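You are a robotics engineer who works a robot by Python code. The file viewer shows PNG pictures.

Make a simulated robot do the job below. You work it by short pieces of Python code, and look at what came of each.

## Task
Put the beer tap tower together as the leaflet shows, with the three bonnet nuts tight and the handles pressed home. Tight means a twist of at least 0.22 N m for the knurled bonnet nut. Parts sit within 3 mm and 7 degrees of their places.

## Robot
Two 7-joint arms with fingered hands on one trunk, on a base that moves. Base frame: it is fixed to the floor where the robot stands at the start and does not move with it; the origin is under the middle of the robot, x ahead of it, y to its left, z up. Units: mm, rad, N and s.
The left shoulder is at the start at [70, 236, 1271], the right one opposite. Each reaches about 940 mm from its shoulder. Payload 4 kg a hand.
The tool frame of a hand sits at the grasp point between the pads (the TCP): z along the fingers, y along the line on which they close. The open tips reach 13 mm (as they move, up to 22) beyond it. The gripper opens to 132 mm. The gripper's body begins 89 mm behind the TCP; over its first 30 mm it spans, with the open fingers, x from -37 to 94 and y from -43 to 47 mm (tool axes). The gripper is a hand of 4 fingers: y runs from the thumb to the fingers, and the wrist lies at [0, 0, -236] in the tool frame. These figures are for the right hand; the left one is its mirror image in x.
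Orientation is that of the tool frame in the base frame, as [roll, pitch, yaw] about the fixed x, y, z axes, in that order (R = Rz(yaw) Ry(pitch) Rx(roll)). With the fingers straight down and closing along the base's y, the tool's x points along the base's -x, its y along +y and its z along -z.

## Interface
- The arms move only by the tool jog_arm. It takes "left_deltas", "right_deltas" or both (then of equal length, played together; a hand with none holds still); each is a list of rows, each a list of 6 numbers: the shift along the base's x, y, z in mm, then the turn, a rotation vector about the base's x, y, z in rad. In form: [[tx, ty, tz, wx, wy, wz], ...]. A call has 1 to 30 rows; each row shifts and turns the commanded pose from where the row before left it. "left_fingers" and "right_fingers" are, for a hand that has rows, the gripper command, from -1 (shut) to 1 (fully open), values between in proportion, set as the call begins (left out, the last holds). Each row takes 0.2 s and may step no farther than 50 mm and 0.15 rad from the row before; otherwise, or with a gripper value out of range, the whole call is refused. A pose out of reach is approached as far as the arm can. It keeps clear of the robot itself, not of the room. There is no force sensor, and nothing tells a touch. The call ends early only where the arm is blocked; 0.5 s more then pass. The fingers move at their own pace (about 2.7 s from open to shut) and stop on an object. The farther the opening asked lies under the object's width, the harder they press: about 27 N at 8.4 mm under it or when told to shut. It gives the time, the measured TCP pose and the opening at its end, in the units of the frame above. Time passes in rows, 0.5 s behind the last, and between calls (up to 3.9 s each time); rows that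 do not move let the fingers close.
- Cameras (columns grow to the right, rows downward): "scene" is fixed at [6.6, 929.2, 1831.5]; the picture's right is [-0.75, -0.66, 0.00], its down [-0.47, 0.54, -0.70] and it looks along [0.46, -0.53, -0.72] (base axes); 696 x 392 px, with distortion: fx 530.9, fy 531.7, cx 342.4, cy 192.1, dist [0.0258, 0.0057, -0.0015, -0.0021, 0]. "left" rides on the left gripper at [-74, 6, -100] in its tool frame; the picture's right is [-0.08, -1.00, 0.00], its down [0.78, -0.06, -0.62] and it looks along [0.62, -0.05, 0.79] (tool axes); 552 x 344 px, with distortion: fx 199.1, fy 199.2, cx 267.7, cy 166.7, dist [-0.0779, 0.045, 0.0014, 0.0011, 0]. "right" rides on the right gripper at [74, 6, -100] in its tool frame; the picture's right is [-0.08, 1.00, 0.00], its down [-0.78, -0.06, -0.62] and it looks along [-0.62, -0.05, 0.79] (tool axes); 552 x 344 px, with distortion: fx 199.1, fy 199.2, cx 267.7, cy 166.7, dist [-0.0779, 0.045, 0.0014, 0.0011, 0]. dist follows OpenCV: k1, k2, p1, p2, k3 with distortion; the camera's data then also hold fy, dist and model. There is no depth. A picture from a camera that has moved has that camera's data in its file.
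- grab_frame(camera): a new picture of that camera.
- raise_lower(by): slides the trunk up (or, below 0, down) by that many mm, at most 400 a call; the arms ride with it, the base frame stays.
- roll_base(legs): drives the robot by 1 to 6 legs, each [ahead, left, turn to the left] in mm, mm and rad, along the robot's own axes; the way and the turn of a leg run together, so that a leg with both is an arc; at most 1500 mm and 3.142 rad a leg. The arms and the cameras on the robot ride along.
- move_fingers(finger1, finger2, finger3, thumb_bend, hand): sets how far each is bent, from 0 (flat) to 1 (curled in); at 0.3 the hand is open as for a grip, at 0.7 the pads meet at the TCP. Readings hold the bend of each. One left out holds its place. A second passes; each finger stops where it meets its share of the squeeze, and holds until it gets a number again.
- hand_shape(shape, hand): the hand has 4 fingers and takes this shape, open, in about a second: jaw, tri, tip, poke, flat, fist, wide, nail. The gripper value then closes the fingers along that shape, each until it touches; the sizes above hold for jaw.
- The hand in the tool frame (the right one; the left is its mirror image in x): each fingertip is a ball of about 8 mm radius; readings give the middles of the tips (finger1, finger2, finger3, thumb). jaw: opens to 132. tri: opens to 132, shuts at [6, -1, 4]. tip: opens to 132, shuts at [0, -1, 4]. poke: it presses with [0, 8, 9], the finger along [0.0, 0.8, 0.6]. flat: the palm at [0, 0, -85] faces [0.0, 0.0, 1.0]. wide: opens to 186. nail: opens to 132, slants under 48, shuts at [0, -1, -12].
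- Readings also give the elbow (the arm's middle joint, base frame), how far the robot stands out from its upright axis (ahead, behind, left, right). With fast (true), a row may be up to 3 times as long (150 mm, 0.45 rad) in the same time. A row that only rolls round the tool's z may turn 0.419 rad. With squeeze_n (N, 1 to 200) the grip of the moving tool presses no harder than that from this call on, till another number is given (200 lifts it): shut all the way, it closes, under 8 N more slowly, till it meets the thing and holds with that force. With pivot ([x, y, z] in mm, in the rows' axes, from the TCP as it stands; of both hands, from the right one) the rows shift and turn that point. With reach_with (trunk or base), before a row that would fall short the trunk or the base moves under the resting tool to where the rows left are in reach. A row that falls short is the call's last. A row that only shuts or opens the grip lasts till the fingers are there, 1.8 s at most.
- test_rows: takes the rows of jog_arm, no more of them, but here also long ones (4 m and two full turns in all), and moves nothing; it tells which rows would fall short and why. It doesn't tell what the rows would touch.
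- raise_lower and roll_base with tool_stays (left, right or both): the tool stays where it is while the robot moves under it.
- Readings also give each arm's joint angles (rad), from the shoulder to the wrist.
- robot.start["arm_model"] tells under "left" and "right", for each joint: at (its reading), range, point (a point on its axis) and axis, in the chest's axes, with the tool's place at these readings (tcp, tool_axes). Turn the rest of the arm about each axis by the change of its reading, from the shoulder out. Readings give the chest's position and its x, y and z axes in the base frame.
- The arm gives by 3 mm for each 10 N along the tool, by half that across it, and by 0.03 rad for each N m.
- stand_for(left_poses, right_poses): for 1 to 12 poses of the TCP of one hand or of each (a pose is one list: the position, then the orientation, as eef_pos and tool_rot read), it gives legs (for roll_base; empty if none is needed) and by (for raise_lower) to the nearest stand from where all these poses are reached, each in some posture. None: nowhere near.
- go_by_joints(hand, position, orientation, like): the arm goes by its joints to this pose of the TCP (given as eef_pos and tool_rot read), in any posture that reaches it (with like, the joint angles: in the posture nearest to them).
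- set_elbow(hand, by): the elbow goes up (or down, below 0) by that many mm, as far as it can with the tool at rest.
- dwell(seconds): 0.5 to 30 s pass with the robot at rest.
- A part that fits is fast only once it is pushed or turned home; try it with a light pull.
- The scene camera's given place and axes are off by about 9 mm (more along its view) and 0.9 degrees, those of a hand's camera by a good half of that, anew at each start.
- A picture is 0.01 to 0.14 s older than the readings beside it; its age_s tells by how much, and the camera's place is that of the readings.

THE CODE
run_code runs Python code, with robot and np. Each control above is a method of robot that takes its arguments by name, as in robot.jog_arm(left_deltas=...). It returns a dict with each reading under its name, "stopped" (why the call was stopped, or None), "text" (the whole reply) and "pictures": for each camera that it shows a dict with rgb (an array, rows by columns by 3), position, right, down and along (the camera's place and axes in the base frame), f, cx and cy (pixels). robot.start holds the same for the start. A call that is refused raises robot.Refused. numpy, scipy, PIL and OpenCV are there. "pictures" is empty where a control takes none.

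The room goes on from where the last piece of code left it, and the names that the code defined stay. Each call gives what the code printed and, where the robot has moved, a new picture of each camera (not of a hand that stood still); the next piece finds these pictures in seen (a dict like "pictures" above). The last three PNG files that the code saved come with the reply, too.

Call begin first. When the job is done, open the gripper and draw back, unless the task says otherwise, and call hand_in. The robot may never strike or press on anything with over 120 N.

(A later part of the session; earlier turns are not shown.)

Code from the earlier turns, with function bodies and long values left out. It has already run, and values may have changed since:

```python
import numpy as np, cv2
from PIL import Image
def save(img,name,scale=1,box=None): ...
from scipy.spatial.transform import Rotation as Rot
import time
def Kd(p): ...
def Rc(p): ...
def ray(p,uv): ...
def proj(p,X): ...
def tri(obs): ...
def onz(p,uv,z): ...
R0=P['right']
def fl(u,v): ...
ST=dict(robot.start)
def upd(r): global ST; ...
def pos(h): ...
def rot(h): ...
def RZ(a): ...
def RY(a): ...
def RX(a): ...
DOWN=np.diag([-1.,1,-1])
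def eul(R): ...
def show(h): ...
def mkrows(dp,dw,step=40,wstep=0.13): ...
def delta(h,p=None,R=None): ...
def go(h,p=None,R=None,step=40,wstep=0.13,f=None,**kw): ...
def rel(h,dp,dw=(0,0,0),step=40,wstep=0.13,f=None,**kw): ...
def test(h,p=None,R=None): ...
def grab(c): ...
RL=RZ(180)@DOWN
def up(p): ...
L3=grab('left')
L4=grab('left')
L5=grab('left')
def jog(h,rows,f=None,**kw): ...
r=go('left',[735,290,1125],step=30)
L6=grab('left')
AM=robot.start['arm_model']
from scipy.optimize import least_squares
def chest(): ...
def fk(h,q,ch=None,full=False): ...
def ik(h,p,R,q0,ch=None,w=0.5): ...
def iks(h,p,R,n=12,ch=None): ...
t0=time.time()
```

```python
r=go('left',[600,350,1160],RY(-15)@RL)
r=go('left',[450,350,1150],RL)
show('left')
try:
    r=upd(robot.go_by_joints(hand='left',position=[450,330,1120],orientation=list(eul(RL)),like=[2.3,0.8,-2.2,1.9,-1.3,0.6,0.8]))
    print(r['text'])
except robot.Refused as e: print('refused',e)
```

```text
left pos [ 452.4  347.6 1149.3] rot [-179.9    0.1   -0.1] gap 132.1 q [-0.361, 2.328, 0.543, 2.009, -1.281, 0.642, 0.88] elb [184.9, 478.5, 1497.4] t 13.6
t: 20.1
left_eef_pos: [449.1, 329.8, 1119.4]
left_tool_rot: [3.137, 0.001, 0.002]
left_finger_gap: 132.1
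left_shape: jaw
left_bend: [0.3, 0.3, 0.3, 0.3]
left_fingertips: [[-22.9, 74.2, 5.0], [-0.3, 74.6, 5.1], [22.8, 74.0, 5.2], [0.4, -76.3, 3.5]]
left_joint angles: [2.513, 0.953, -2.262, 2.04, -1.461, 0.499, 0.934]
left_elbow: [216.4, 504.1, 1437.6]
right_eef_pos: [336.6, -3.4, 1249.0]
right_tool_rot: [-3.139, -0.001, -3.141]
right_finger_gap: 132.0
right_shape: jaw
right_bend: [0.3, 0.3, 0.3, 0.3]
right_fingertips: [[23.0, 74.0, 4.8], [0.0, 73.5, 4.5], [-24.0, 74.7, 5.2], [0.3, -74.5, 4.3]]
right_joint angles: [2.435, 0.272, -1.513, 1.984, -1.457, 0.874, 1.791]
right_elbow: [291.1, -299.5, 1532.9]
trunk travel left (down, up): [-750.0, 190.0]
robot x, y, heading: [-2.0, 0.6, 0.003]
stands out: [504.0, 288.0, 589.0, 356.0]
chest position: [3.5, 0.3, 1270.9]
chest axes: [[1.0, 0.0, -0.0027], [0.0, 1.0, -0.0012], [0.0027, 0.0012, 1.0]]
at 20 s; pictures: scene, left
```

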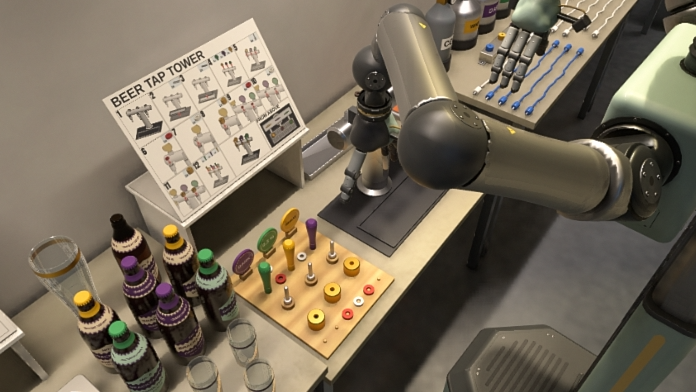

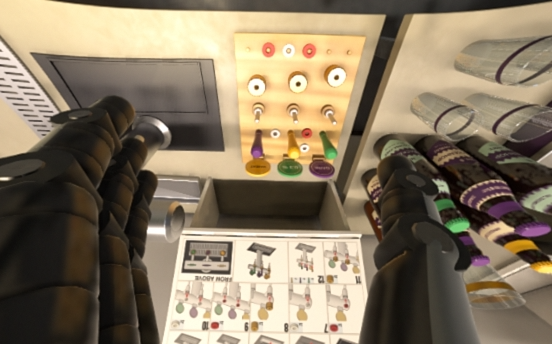

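```python
L7=seen['left']
test('right',[520,-230,1200],DOWN)
r=go('right',[520,-230,1200],DOWN)
show('right');R1=grab('right')
r=go('right',[700,-200,1180],DOWN)
show('right');R2=grab('right')
save(up(R1),'a.png',3)
save(up(R2),'b.png',3)
```

```text
every row is in reach
right fingertips at the last pose, as now bent (base frame): [[496.0, -157.0, 1196.0], [519.0, -157.0, 1196.0], [542.0, -157.0, 1196.0], [519.0, -306.0, 1197.0]]
right pos [ 519.1 -229.2 1201.5] rot [-179.9   -0.1 -180. ] gap 132.0 q [2.552, 0.522, -2.293, 1.726, -1.333, 0.778, 0.986] elb [257.0, -387.3, 1520.4] t 22.7
NOTE: ['right hand out of reach, approached as far as the arm can: row 5 (row 5: joint 3, 5 at its end (1 is at the shoulder); short by 27.0 mm and 0.0 rad)']
right pos [ 674.3 -202.9 1184.5] rot [180.    0.2 179.9] gap 132.0 q [2.175, 0.052, -2.51, 0.771, -1.471, 1.033, 0.469] elb [369.6, -237.1, 1447.2] t 25.0
at 25 s; pictures: scene, right, a.png, b.png
```

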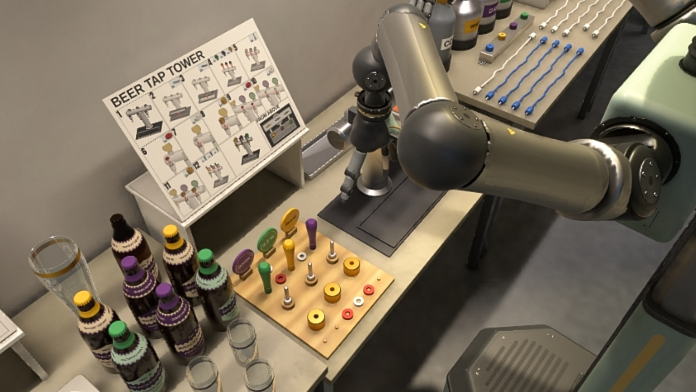

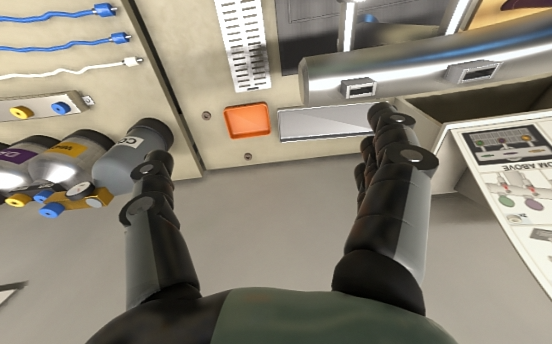

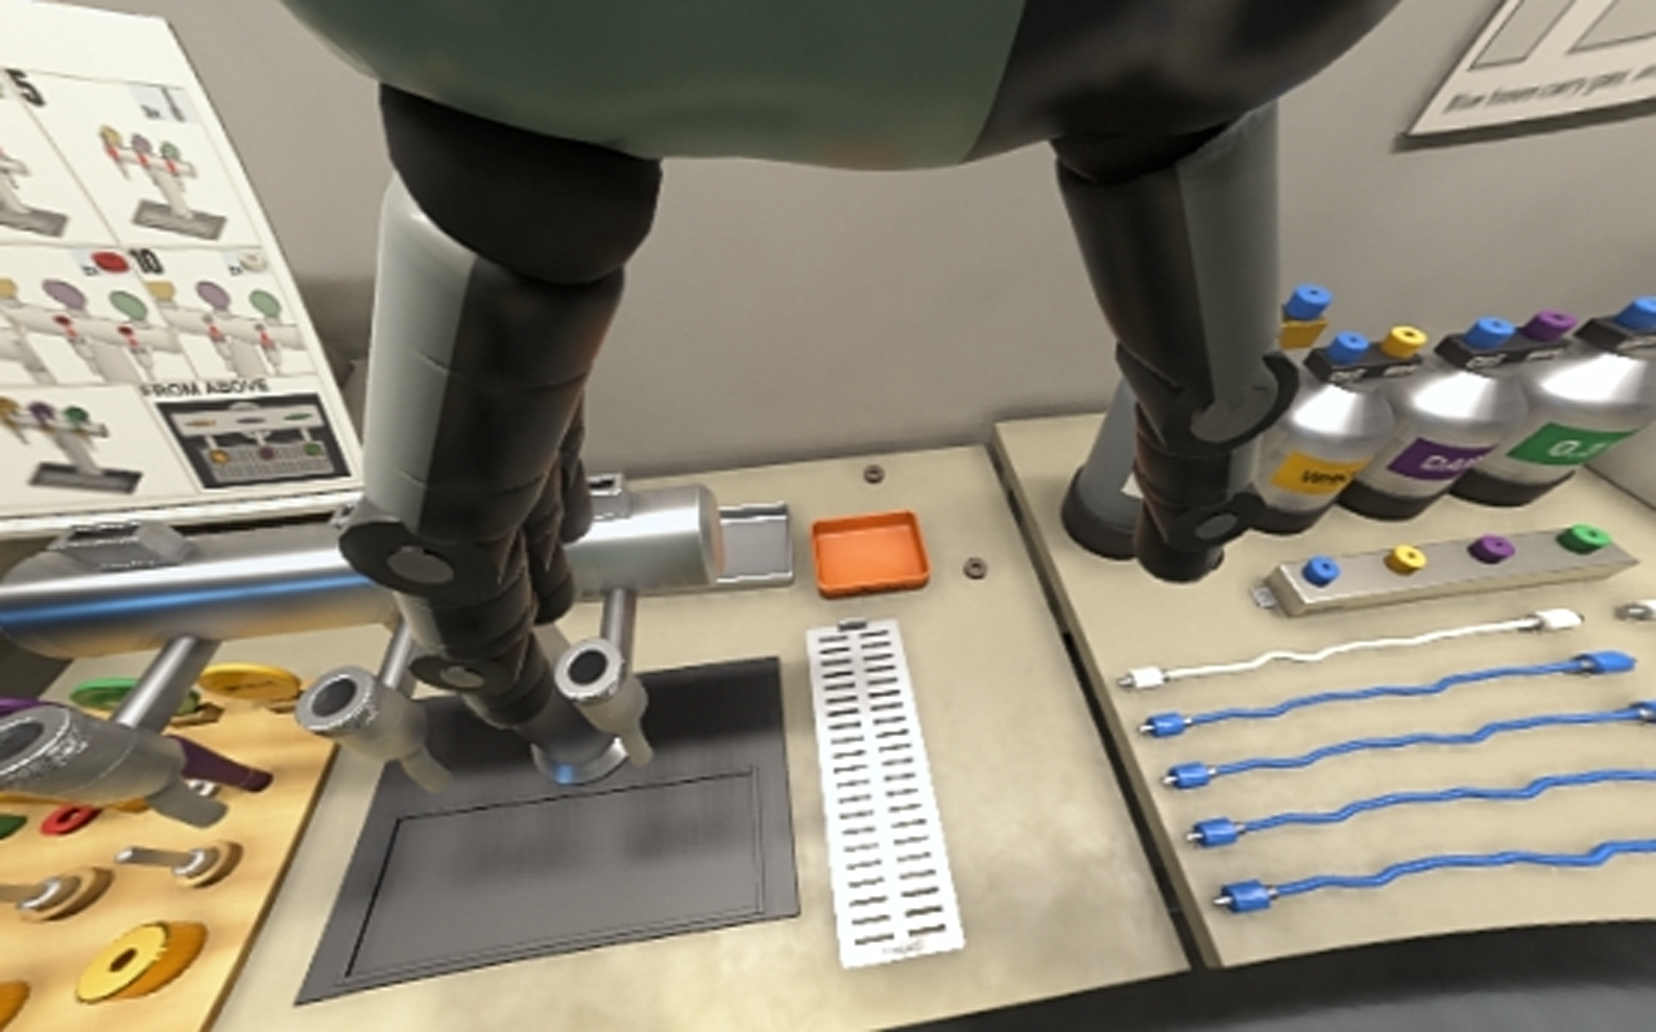

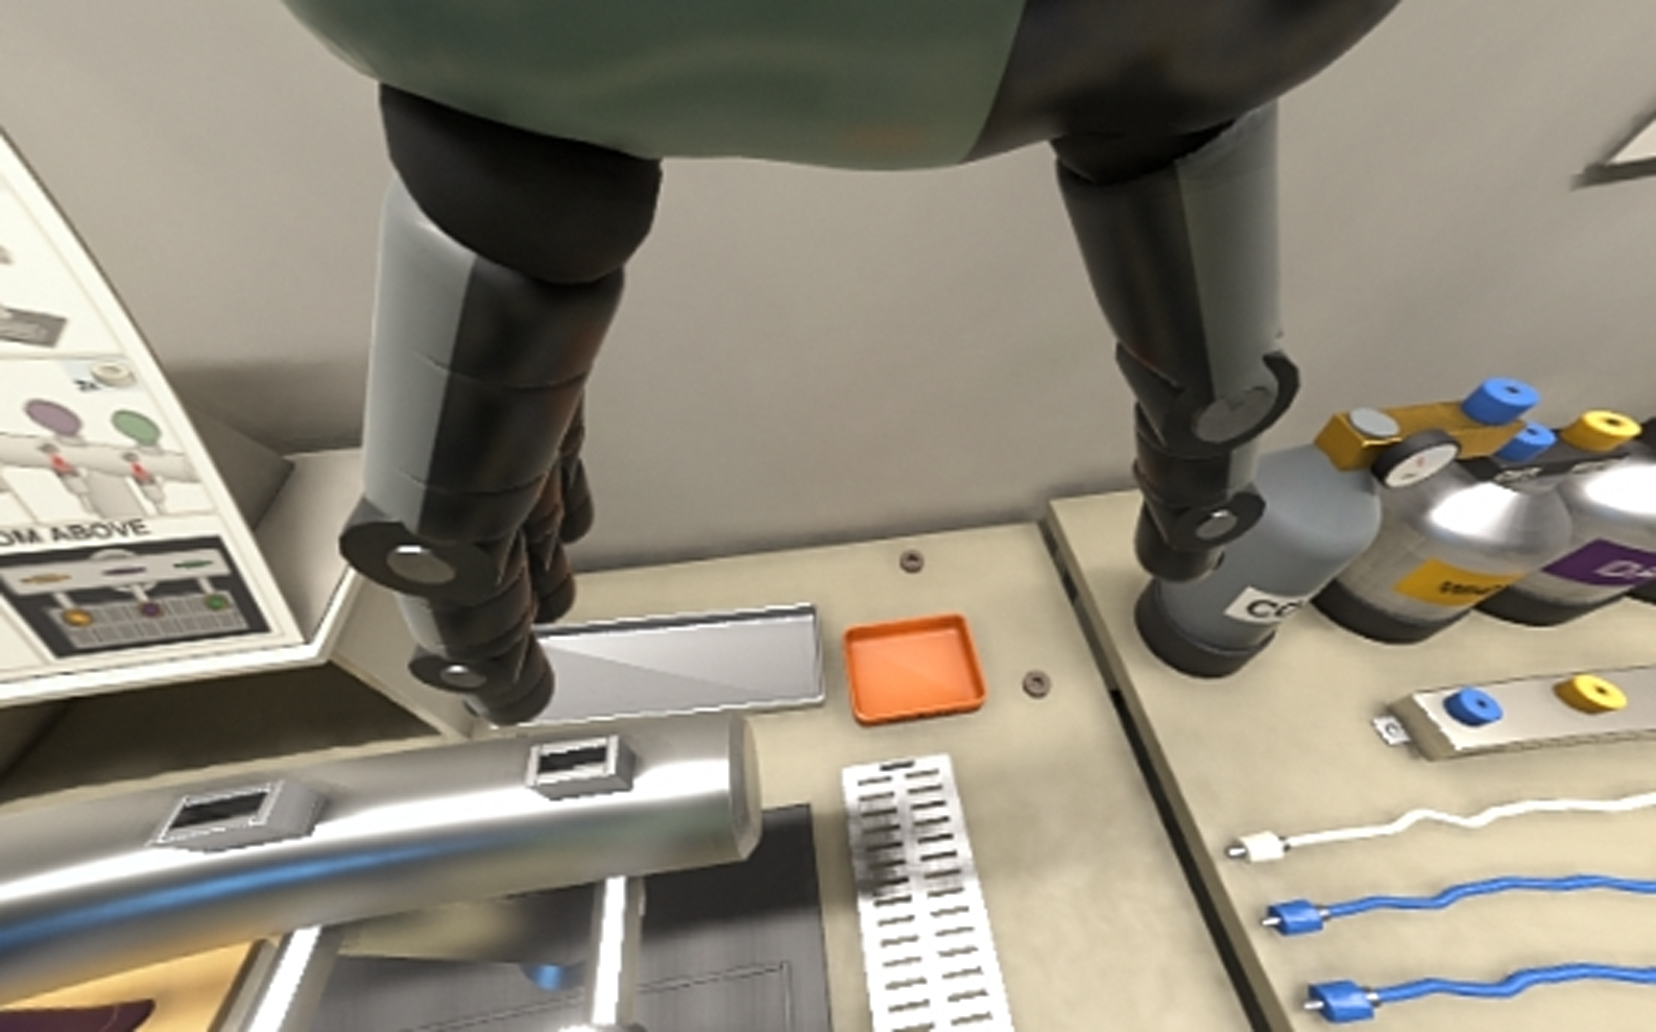

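```python
def T(name,*obs):
    X,e=tri([(p,fl(*uv)) for p,uv in obs]);print(name,X,[x.tolist() for x in e]);return X
T('tap R',(R0,(957,455)),(R1,(588,665)))
T('tap M',(R0,(800,468)),(R1,(333,698)))
T('slot R',(R0,(933,348)),(R2,(573,760)))
T('slot M',(R0,(788,360)),(R2,(220,808)))
T('grate far L',(R0,(970,520)),(R1,(807,630)),(R2,(842,769)))
T('grate far R',(R0,(1036,512)),(R1,(898,620)),(R2,(949,755)))
T('grate near L',(R0,(1042,742)),(R1,(843,968)))
T('grate near R',(R0,(1130,732)),(R1,(965,950)))
T('tray far R',(R1,(787,503)),(R2,(815,604)))
T('tray near R',(R1,(792,577)),(R2,(825,700)))
T('mat far R',(R0,(945,538)),(R1,(779,657)),(R2,(809,804)))
T('mat near R',(R0,(1000,710)),(R1,(798,915)))
T('mat near L',(R0,(645,757)),(R1,(296,1003)))
T('rec far R',(R0,(950,615)),(R1,(757,766)),(R2,(788,962)))
T('rec far L',(R0,(679,650)),(R1,(399,820)))
T('rec near L',(R0,(675,745)),(R1,(347,976)))
T('rec near R',(R0,(977,705)),(R1,(765,912)))
T('spout R',(R0,(947,545)),(R1,(642,760)))
T('old washer',(R0,(1094,476)),(R1,(975,568)),(R2,(1036,683)))
T('dish near L',(R1,(820,595)),(R2,(855,722)))
T('table far R',(R0,(1087,386)),(R1,(985,445)),(R2,(1037,522)))
T('shelf corner',(R1,(362,487)),(R2,(325,650)))
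print('tray near L',onz(R0,fl(727,497),725))
```

```text
tap R [ 583.2 -102.6 1024.8] [[0.2, 0.3], [-0.3, -0.5]]
tap M [ 572.9   17.1 1029.4] [[-0.0, -0.0], [0.0, 0.1]]
slot R [ 676.2  -97.  1055.2] [[-0.2, -0.2], [0.4, 0.3]]
slot M [ 667.7   23.1 1056.9] [[0.1, 0.2], [-0.4, -0.3]]
grate far L [ 766.4 -200.7  709.7] [[-0.1, 0.2], [-0.2, -0.5], [0.3, 0.3]]
grate far R [ 774.1 -301.9  705.6] [[-1.0, -0.2], [0.3, -0.4], [1.1, 0.9]]
grate near L [ 455.2 -218.   711. ] [[-0.1, -0.1], [0.1, 0.1]]
grate near R [ 458.7 -320.2  705.7] [[0.0, 0.0], [-0.1, -0.1]]
tray far R [ 927.  -183.9  743.6] [[-0.2, 0.1], [0.3, -0.1]]
tray near R [ 824.6 -188.   733.8] [[-0.4, 0.1], [0.5, -0.1]]
mat far R [ 741.9 -166.5  700. ] [[-1.0, -0.4], [0.5, -0.3], [0.9, 1.1]]
mat near R [ 495.9 -182.1  706.2] [[-0.1, -0.1], [0.2, 0.2]]
mat near L [471.3 205.2 713.2] [[-0.0, -0.0], [0.0, 0.0]]
rec far R [ 619.7 -147.1  711.3] [[-0.3, 0.3], [-0.1, -1.1], [0.6, 1.0]]
rec far L [593.7 179.9 717.1] [[0.1, 0.2], [-0.1, -0.3]]
rec near L [482.2 174.5 714.8] [[0.1, 0.2], [-0.1, -0.3]]
rec near R [ 499.6 -155.   717. ] [[-0.2, -0.2], [0.2, 0.3]]
spout R [ 565.9 -104.6  930. ] [[-0.1, -0.1], [0.1, 0.2]]
old washer [ 836.7 -405.1  706.8] [[-0.3, 0.1], [-0.2, -0.2], [0.7, 0.2]]
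dish near L [ 805.4 -216.9  721.8] [[0.0, -0.0], [-0.0, 0.0]]
table far R [1048.6 -465.4  702.8] [[-0.1, 0.2], [-0.3, -0.2], [0.4, -0.0]]
shelf corner [797.2 142.1 941.3] [[-5.1, -0.9], [6.9, 0.3]]
tray near L [819.7 133.  725. ]
at 25 s; pictures: none, as the robot has not moved
```

```python
VIEWS={'right':[],'left':[]}
def view(h):
    r=robot.grab_frame(camera=h);upd(r);p=dict(r['pictures'][h]);p['tp']=pos(h);p['tR']=rot(h);p['h']=h
    VIEWS[h].append(p);return p
r=go('right',[560,-300,1170],DOWN);view('right')
plan=[([520,-320,1000],DOWN),([520,-330,960],RZ(40)@DOWN),([540,-330,960],RZ(80)@DOWN),([540,-350,900],RZ(45)@RY(20)@DOWN),
([560,-340,880],RY(28)@DOWN),([580,-340,900],RZ(-35)@RY(10)@DOWN),([480,-320,880],RY(-20)@DOWN),([520,-330,900],RX(20)@DOWN),([520,-300,930],RX(-15)@DOWN)]
for p,R in plan:
    go('right',p,R);view('right');show('right')
ims=[up(v) for v in VIEWS['right']][1:]
Image.fromarray(np.vstack([np.hstack(ims[i:i+3]) for i in(0,3,6)])).save('a.png')
v=VIEWS['right'][-1];print(v['tR'].T@(v['position']-v['tp']),np.round(v['tR'].T@Rc(v),3).tolist())
```

```text
right pos [ 521.8 -318.   996.7] rot [179.8   0.  179.9] gap 132.0 q [2.15, 0.833, -2.285, 1.824, -1.218, 0.3, 0.909] elb [289.7, -476.6, 1391.5] t 29.1
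right pos [ 521.3 -331.1  960.7] rot [ 180.    -0.2 -139.9] gap 132.0 q [2.04, 0.869, -2.241, 1.799, -1.216, 0.22, 0.166] elb [295.1, -487.3, 1365.5] t 30.9
right pos [ 539.7 -330.2  959.6] rot [-179.8   -0.3  -99.8] gap 132.0 q [2.033, 0.827, -2.251, 1.73, -1.197, 0.246, -0.557] elb [305.0, -476.2, 1366.6] t 32.5
right pos [ 539.6 -349.1  900.8] rot [-180.   -19.6 -135.4] gap 132.0 q [1.801, 0.534, -2.265, 1.368, -1.395, 0.307, -0.04] elb [377.1, -389.5, 1321.1] t 34.2
NOTE: ['right hand out of reach, approached as far as the arm can: row 7 (row 7: joint 3, 5 at its end (1 is at the shoulder); short by 5.0 mm and 0.122 rad)']
right pos [ 555.  -342.3  882.5] rot [ 179.2  -26.5 -172.9] gap 132.0 q [1.639, 0.269, -2.513, 0.761, -1.461, 0.86, 0.176] elb [409.6, -307.3, 1268.3] t 36.8
right pos [ 579.8 -338.9  900.3] rot [-179.7  -10.4  144.5] gap 132.0 q [1.724, 0.688, -2.103, 1.232, -1.272, 0.415, 1.155] elb [350.6, -433.9, 1302.7] t 38.9
right pos [ 480.3 -320.6  880.8] rot [-179.9   20.2 -179.9] gap 132.0 q [1.78, 1.162, -2.159, 2.168, -0.972, -0.431, 0.887] elb [232.9, -544.9, 1286.3] t 41.4
right pos [ 520.1 -329.7  898. ] rot [ 159.6    0.2 -180. ] gap 132.0 q [1.766, 1.077, -2.082, 1.665, -1.018, 0.351, 0.616] elb [260.2, -529.5, 1292.9] t 43.3
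right pos [ 521.8 -298.3  929.6] rot [-164.8    0.1  179.9] gap 132.0 q [1.911, 0.627, -2.185, 1.794, -1.351, 0.056, 1.1] elb [356.4, -416.9, 1351.4] t 45.5
[ 75.    6.1 -98.9] [[-0.078, -0.785, -0.614], [0.997, -0.06, -0.05], [0.002, -0.616, 0.788]]
at 46 s; pictures: scene, right, a.png
```

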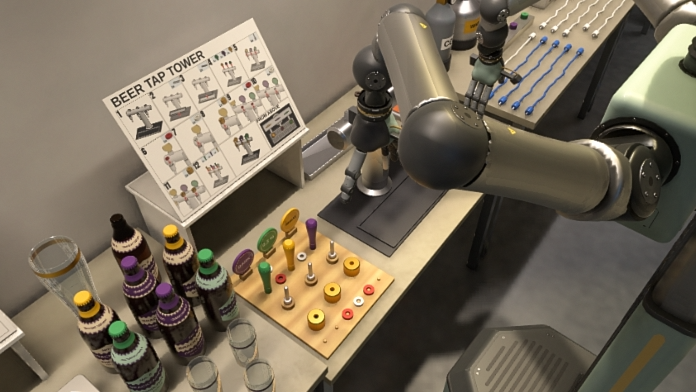

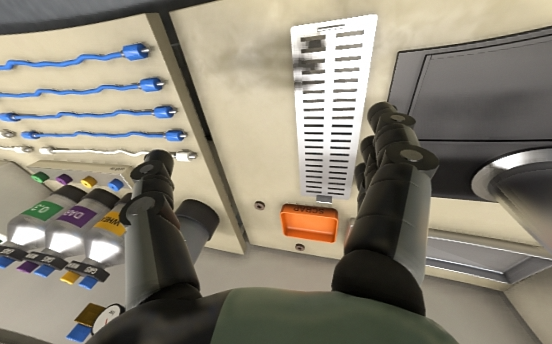

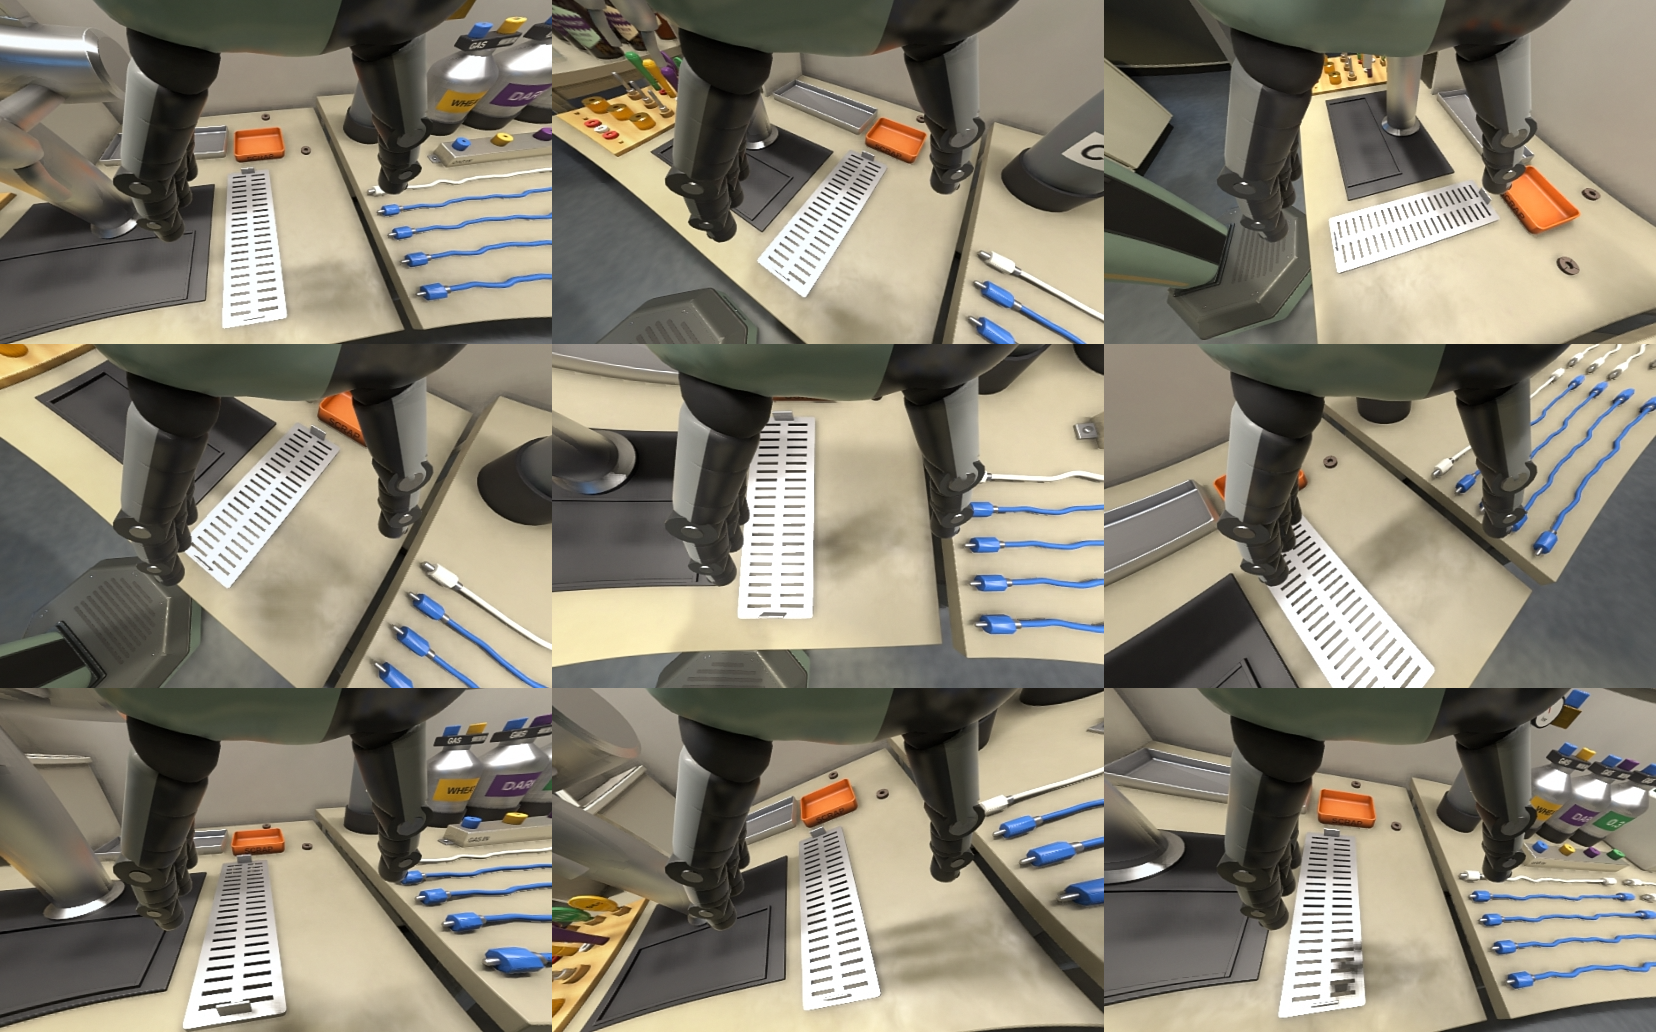

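```python
for v in VIEWS['right']: print(np.round(v['tR'].T@(v['position']-v['tp']),2).tolist(),np.round(v['tR'].T@Rc(v),4)[:,2].tolist(),v['age_s'])
def ortho(p,x0,x1,y0,y1,z,res=1.0):
    # image: up = +x, left = +y
    xs=np.arange(x1,x0,-res);ys=np.arange(y1,y0,-res)
    X,Y=np.meshgrid(xs,ys,indexing='ij')
    Pw=np.stack([X,Y,np.full_like(X,z,dtype=float)],-1).reshape(-1,3).astype(float)
    uv=fproj(p,Pw).reshape(len(xs),len(ys),2).astype(np.float32)
    return cv2.remap(p['rgb'],uv[...,0],uv[...,1],cv2.INTER_CUBIC,borderValue=(0,0,0))
def fproj(p,X):
    Xc=(np.atleast_2d(X)-p['position'])@Rc(p)
    z=Xc[:,2];x=Xc[:,0]/z;y=Xc[:,1]/z;k1,k2,p1,p2,k3=p['dist'];r2=x*x+y*y
    s=1+k1*r2+k2*r2*r2+k3*r2**3
    u=(x*s+2*p1*x*y+p2*(r2+2*x*x))*p['f']+p['cx'];v=(y*s+p1*(r2+2*y*y)+2*p2*x*y)*p['fy']+p['cy']
    bad=(z<1)|(r2>4);u[bad]=-1000;v[bad]=-1000
    return np.stack([u,v],-1)
ims=[ortho(v,400,1000,-480,-100,712) for v in VIEWS['right']]
Image.fromarray(np.vstack([np.hstack(ims[i:i+5]) for i in(0,5)])).save('a.png')
```

```text
[72.51, 4.74, -99.21] [-0.6146, -0.0453, 0.7875] 0.048
[72.91, 4.87, -99.98] [-0.6144, -0.0471, 0.7876] 0.017
[72.73, 6.12, -99.31] [-0.6135, -0.0476, 0.7883] 0.019
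[75.27, 6.07, -99.85] [-0.6162, -0.0458, 0.7862] 0.021
[74.55, 5.28, -99.46] [-0.6134, -0.0477, 0.7883] 0.039
[72.89, 5.43, -100.35] [-0.6155, -0.0499, 0.7865] 0.042
[72.92, 5.56, -99.02] [-0.6137, -0.0482, 0.788] 0.028
[72.84, 4.41, -98.68] [-0.6148, -0.0455, 0.7873] 0.03
[73.94, 4.92, -98.44] [-0.6158, -0.0498, 0.7863] 0.032
[74.96, 6.13, -98.9] [-0.614, -0.0499, 0.7877] 0.035
at 46 s; pictures: a.png
```

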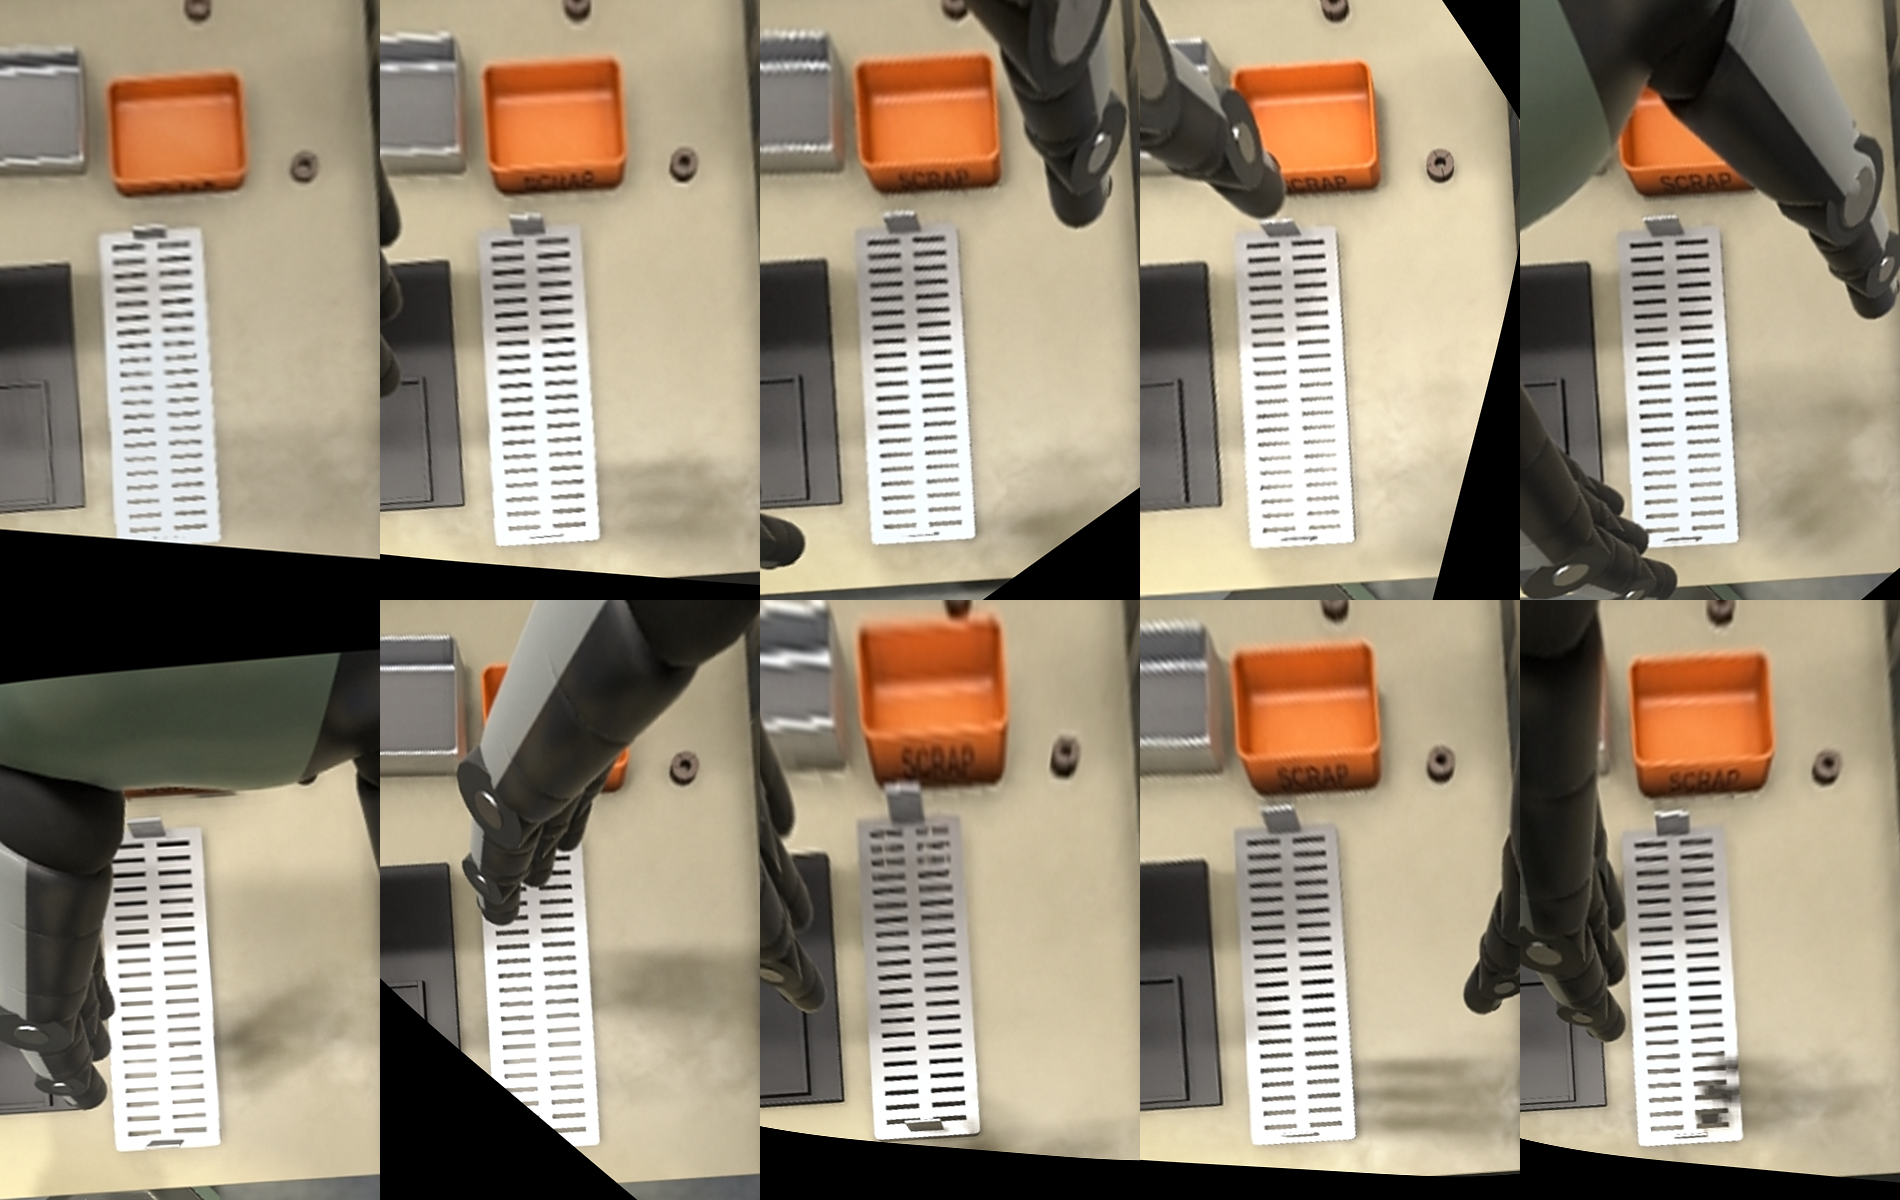

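```python
print(robot.grab_frame(camera='right')['text'][:300])
def gray(im): 
    g=cv2.cvtColor(im,cv2.COLOR_RGB2GRAY).astype(np.float32);return cv2.GaussianBlur(g,(0,0),1.2)
def match(ref,im,c,hw,sr):
    i,j=c
    if min(i,j)-hw-sr<0 or i+hw+sr+1>im.shape[0] or j+hw+sr+1>im.shape[1]: return None
    t=ref[i-hw:i+hw+1,j-hw:j+hw+1];s=im[i-hw-sr:i+hw+sr+1,j-hw-sr:j+hw+sr+1]
    m=cv2.matchTemplate(s,t,cv2.TM_CCOEFF_NORMED);a,b=np.unravel_index(m.argmax(),m.shape)
    if a in(0,2*sr) or b in(0,2*sr): return None
    da=(m[a-1,b]-m[a+1,b])/(2*(m[a-1,b]-2*m[a,b]+m[a+1,b]));db=(m[a,b-1]-m[a,b+1])/(2*(m[a,b-1]-2*m[a,b]+m[a,b+1]))
    return i+a-sr+da,j+b-sr+db,m[a,b]
z0=713;X1,Y1=1000,-100
G=[gray(ortho(v,400,X1,-480,Y1,z0)) for v in VIEWS['right']]
ref=8
cs=[]
for i in range(265,520,28):
    jc=int(146+(i-230)*0.057)
    cs+= [(i,jc)]
cs+=[(262,66),(535,125),(535,208),(240,188),(240,105)]
OBS=[]
for k,c in enumerate(cs):
    for n,g in enumerate(G):
        m=match(G[ref],g,c,16,6)
        if m and m[2]>0.85:
            OBS.append((n,k,fproj(VIEWS['right'][n],np.array([X1-m[0],Y1-m[1],z0]))[0]))
print(len(OBS),[sum(o[0]==n for o in OBS) for n in range(10)])
def corr(p,m):
    q=dict(p);R=Rc(p);q['position']=np.array(p['position'])+R@m[:3];R2=R@Rot.from_rotvec(m[3:6]/1000).as_matrix()
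    q['right'],q['down'],q['along']=R2.T;return q
def res(x,sp=0.6,sr=1.2):
    m=x[:6];dv=x[6:66].reshape(10,6);zg=x[66];pts=x[67:].reshape(-1,3)
    cams=[corr(v,m+dv[n]) for n,v in enumerate(VIEWS['right'][:10])]
    r=[(fproj(cams[n],pts[k])[0]-uv)/0.3 for n,k,uv in OBS]
    pl=[(pts[k,2]-zg)/0.1 for k in range(len(cs)) if k!=10]
    return np.r_[np.ravel(r),m[:3]/4,m[3:]/8,(dv[:,:3]/sp).ravel(),(dv[:,3:]/sr).ravel(),pl]
x0=np.r_[np.zeros(66),z0,np.ravel([[X1-c[0],Y1-c[1],z0] for c in cs])]
s=least_squares(res,x0,loss='soft_l1',max_nfev=30)
print('mount',s.x[:6],'zg',s.x[66]);print(s.x[6:66].reshape(10,6));print(s.x[67:].reshape(-1,3)[[0,9,10,11]])
print('rms px',np.sqrt(np.mean(res(s.x)[:2*len(OBS)]**2))*.3)
C=np.linalg.inv(s.jac.T@s.jac);print('sd',np.sqrt(np.diag(C))[:6],np.sqrt(C[66,66]))
```

```text
taken
102 [11, 15, 15, 15, 14, 10, 7, 0, 15, 0]
mount [ 2.7  1.6 -6.8 -3.7 -1.1 -4.5] zg 728.4350792860762
[[ 0.4  0.1  0.1 -0.2  0.8  0.4]
 [-0.1 -0.1  0.1  0.1 -0.3  0.1]
 [-0.2 -0.9 -0.4  0.8 -0.2 -0.3]
 [-0.3  0.1  0.1 -0.4 -0.2 -1.3]
 [-0.   0.2  0.2 -0.3 -0.1  0.2]
 [ 0.4 -0.2  0.2  0.4  0.3  0.3]
 [-0.2  0.1  0.1 -0.2 -0.5  0.1]
 [ 0.   0.   0.   0.  -0.  -0. ]
 [ 0.1  0.2 -1.  -0.2  0.2 -0. ]
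 [-0.   0.   0.  -0.  -0.   0. ]]
[[ 726.1 -249.9  728.4]
 [ 479.8 -265.3  728.4]
 [ 734.3 -166.4  721.7]
 [ 462.2 -229.6  728.4]]
rms px 0.10066090693441428
sd [0.9 1.  1.6 2.5 3.4 4.7] 1.8060189495083685
at 46 s; pictures: none, as the robot has not moved
```

```python
m=s.x[:6].copy();z0=728
for it in range(2):
    CV=[corr(v,m) for v in VIEWS['right'][:10]]
    O=[ortho(v,400,X1,-480,Y1,z0) for v in CV];G=[gray(o) for o in O]
    cs=[(i,int(149+(i-262)*0.057)) for i in range(290,510,24)]
    cs+=[(275,68),(535,128),(532,210),(255,188),(258,108)]
    OBS=[]
    for k,c in enumerate(cs):
        for n,g in enumerate(G):
            mm=match(G[ref],g,c,16,6)
            if mm and mm[2]>0.8:
                OBS.append((n,k,fproj(CV[n],np.array([X1-mm[0],Y1-mm[1],z0]))[0]))
    print(len(OBS),[sum(o[0]==n for o in OBS) for n in range(10)])
    x0=np.r_[m,np.zeros(60),z0,np.ravel([[X1-c[0],Y1-c[1],z0] for c in cs])]
    s=least_squares(res,x0,loss='soft_l1',max_nfev=30)
    print('mount',s.x[:6],'zg',s.x[66]);print(s.x[67:].reshape(-1,3)[[0,9,10,11]])
    print('rms px',np.sqrt(np.mean(res(s.x)[:2*len(OBS)]**2))*.3)
    C=np.linalg.inv(s.jac.T@s.jac);print('sd',np.sqrt(np.diag(C))[:6],np.sqrt(C[66,66]))
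    m=s.x[:6].copy();z0=s.x[66]
print(s.x[6:66].reshape(10,6))
Image.fromarray(np.vstack([np.hstack(O[i:i+5]) for i in(0,5)])).save('a.png')
```

```text
136 [12, 15, 15, 15, 14, 13, 9, 14, 15, 14]
mount [ 2.8  1.6 -7.3 -5.  -2.4 -2. ] zg 727.7302127273589
[[ 711.4 -250.2  727.7]
 [ 494.  -261.5  727.7]
 [ 730.8 -164.4  723.3]
 [ 465.  -227.6  727.7]]
rms px 0.17185408037005162
sd [0.9 1.  1.3 2.1 3.1 3.9] 1.187885695847573
136 [12, 15, 15, 15, 14, 13, 9, 14, 15, 14]
mount [ 2.6  1.7 -7.3 -4.9 -2.1 -1.7] zg 727.6952932667448
[[ 710.6 -249.7  727.7]
 [ 493.9 -261.6  727.7]
 [ 729.6 -164.3  723.5]
 [ 464.8 -227.8  727.7]]
rms px 0.15670413897492377
sd [0.9 1.  1.3 2.1 3.1 3.9] 1.1838244873188852
[[ 0.4  0.   0.1 -0.   0.5  0.6]
 [ 0.  -0.2  0.2  0.3 -0.3  0.2]
 [-0.3 -1.1 -0.3  0.9 -0.2 -0.5]
 [-0.5 -0.1  0.1 -0.  -0.2 -2.7]
 [ 0.   0.   0.5  0.1  0.1  0.1]
 [ 0.8 -0.2  1.   0.4  0.2  0.7]
 [-0.2  0.3  0.  -0.4  0.3 -0.6]
 [ 0.2  0.1 -0.3 -0.1 -0.4  0.4]
 [ 0.1  0.2 -0.5 -0.1  0.4 -0.2]
 [-0.3  1.1 -0.6 -1.5 -0.4  0.5]]
at 46 s; pictures: a.png
```

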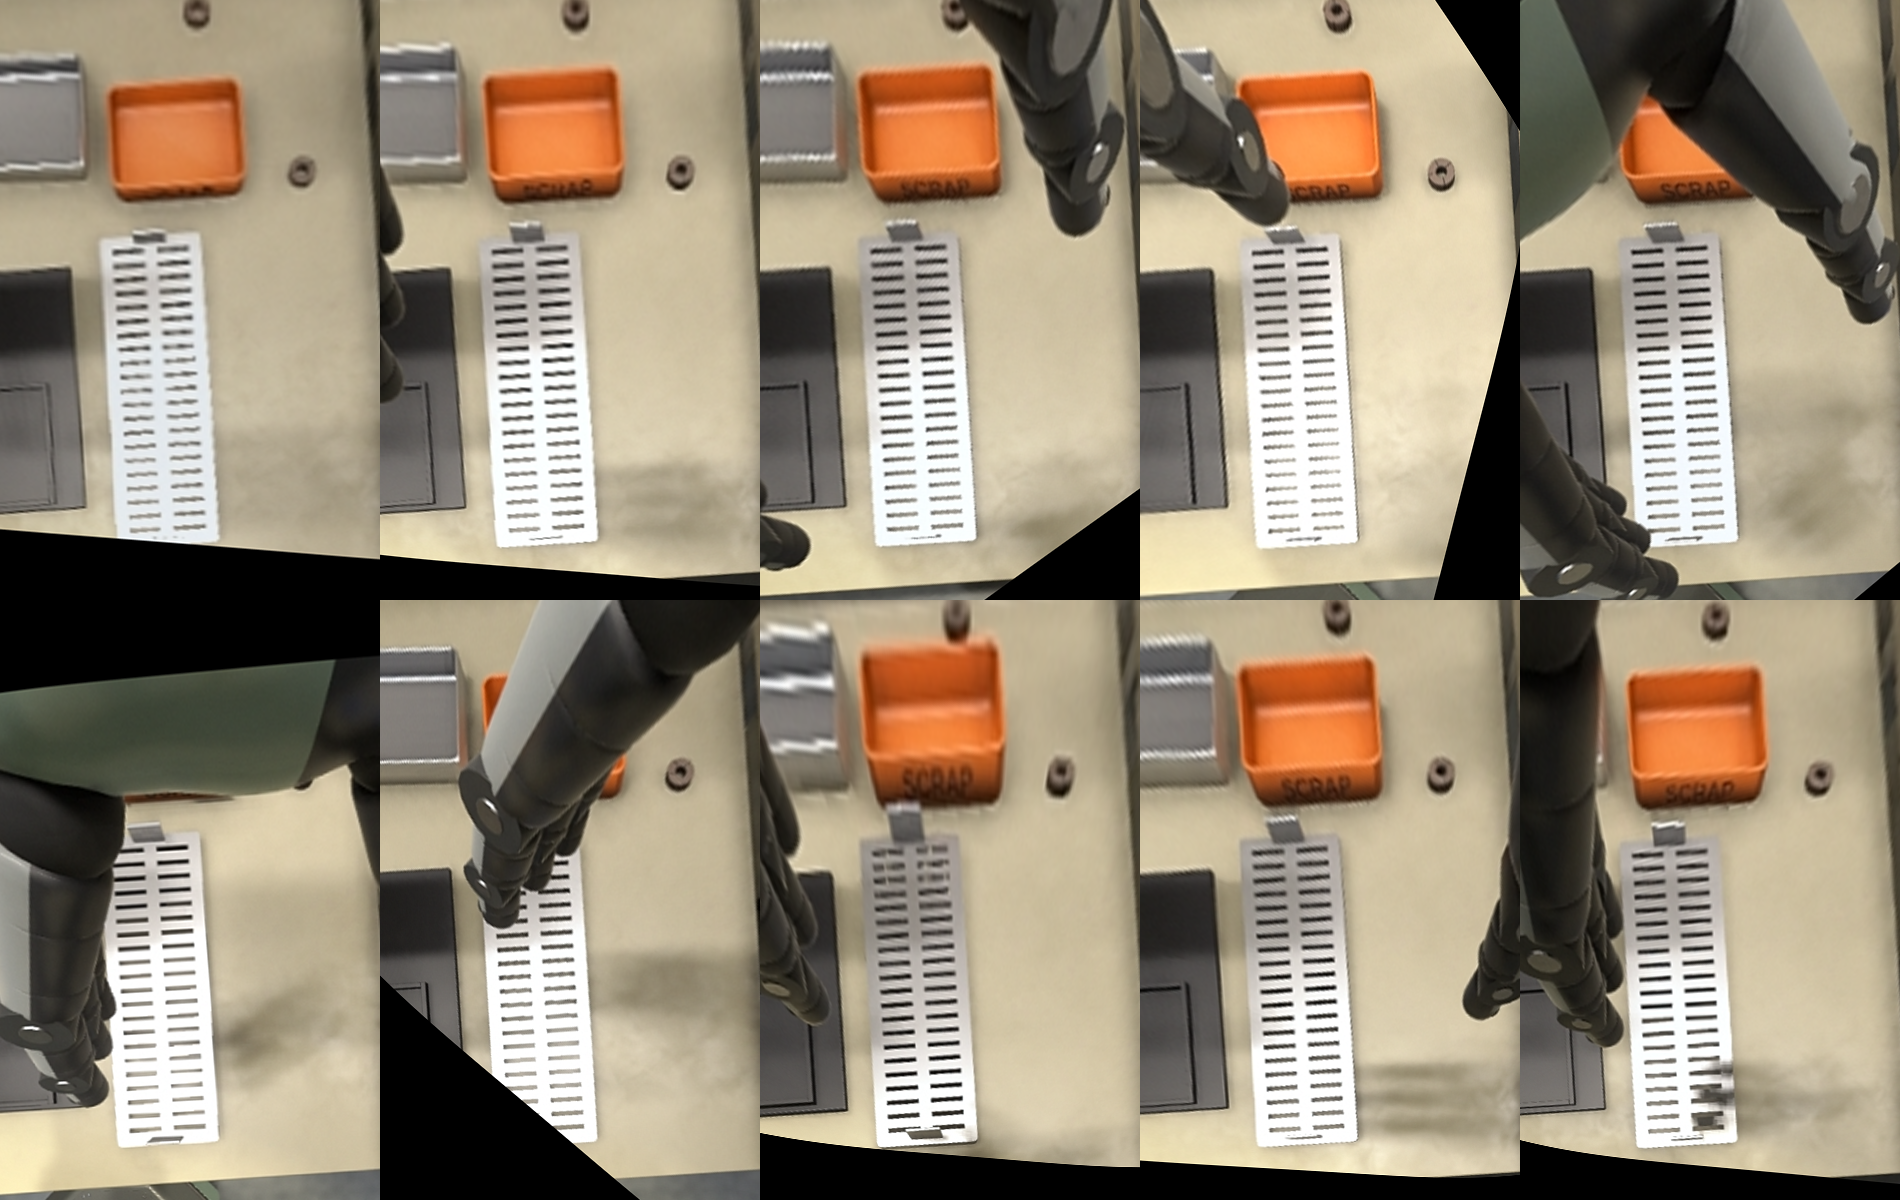

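```python
MOUNT={'right':m.copy(),'left':np.zeros(6),'scene':np.zeros(6)}
go('right',[480,-330,1000],DOWN)
plan=[([480,380,1000],RL),([500,380,920],RL),([500,370,900],RZ(-35)@RL),([500,380,900],RZ(-75)@RL),([500,380,890],RY(25)@RL),([470,380,880],RZ(35)@RY(10)@RL),
([440,380,860],RY(-20)@RL),([480,380,880],RX(18)@RL),([480,400,880],RX(-18)@RL)]
for p,R in plan:
    go('left',p,R);view('left');show('left')
ims=[up(v) for v in VIEWS['left']]
Image.fromarray(np.vstack([np.hstack(ims[i:i+3]) for i in(0,3,6)])).save('a.png')
```

```text
left pos [480.8 383.9 998.6] rot [-179.9    0.     0.1] gap 132.1 q [2.3, 1.012, -2.424, 1.922, -1.257, 0.267, 0.794] elb [234.6, 518.1, 1390.1] t 48.5
left pos [499.3 377.1 920.1] rot [-179.8    0.     0.1] gap 132.1 q [1.97, 1.005, -2.25, 1.812, -1.197, 0.12, 0.761] elb [268.5, 514.1, 1334.4] t 49.6
left pos [500.3 370.9 899.4] rot [179.7   0.1 -35.1] gap 132.1 q [1.881, 1.0, -2.187, 1.787, -1.192, 0.091, 0.138] elb [275.7, 516.7, 1313.9] t 51.7
left pos [499.3 380.6 899.8] rot [179.8  -0.1 -75.2] gap 132.1 q [1.874, 1.019, -2.182, 1.775, -1.196, 0.086, -0.59] elb [267.6, 514.3, 1317.0] t 53.4
left pos [500.3 378.5 889.8] rot [-179.6   24.9    0.3] gap 132.1 q [1.766, 0.602, -2.339, 1.21, -1.412, 0.597, 0.463] elb [368.2, 412.4, 1304.6] t 56.0
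left pos [470.2 380.3 881.6] rot [179.7  10.1  34.8] gap 132.1 q [1.796, 1.033, -2.147, 1.689, -1.23, 0.236, 1.239] elb [271.9, 519.9, 1297.3] t 57.7
left pos [440.5 380.2 858. ] rot [-179.9  -19.8   -0.3] gap 132.1 q [1.67, 1.41, -2.114, 2.18, -0.902, -0.456, 0.618] elb [154.5, 575.2, 1261.9] t 59.6
left pos [478.9 379.7 882.1] rot [-162.    -0.3    0.3] gap 132.1 q [1.794, 0.852, -2.161, 1.868, -1.386, -0.157, 1.002] elb [313.7, 482.8, 1304.8] t 61.0
left pos [481.8 400.6 878.7] rot [162.4  -0.1  -0.1] gap 132.1 q [1.742, 1.23, -2.066, 1.669, -1.098, 0.302, 0.449] elb [213.9, 553.3, 1274.9] t 62.5
at 63 s; pictures: scene, right, left, a.png
```

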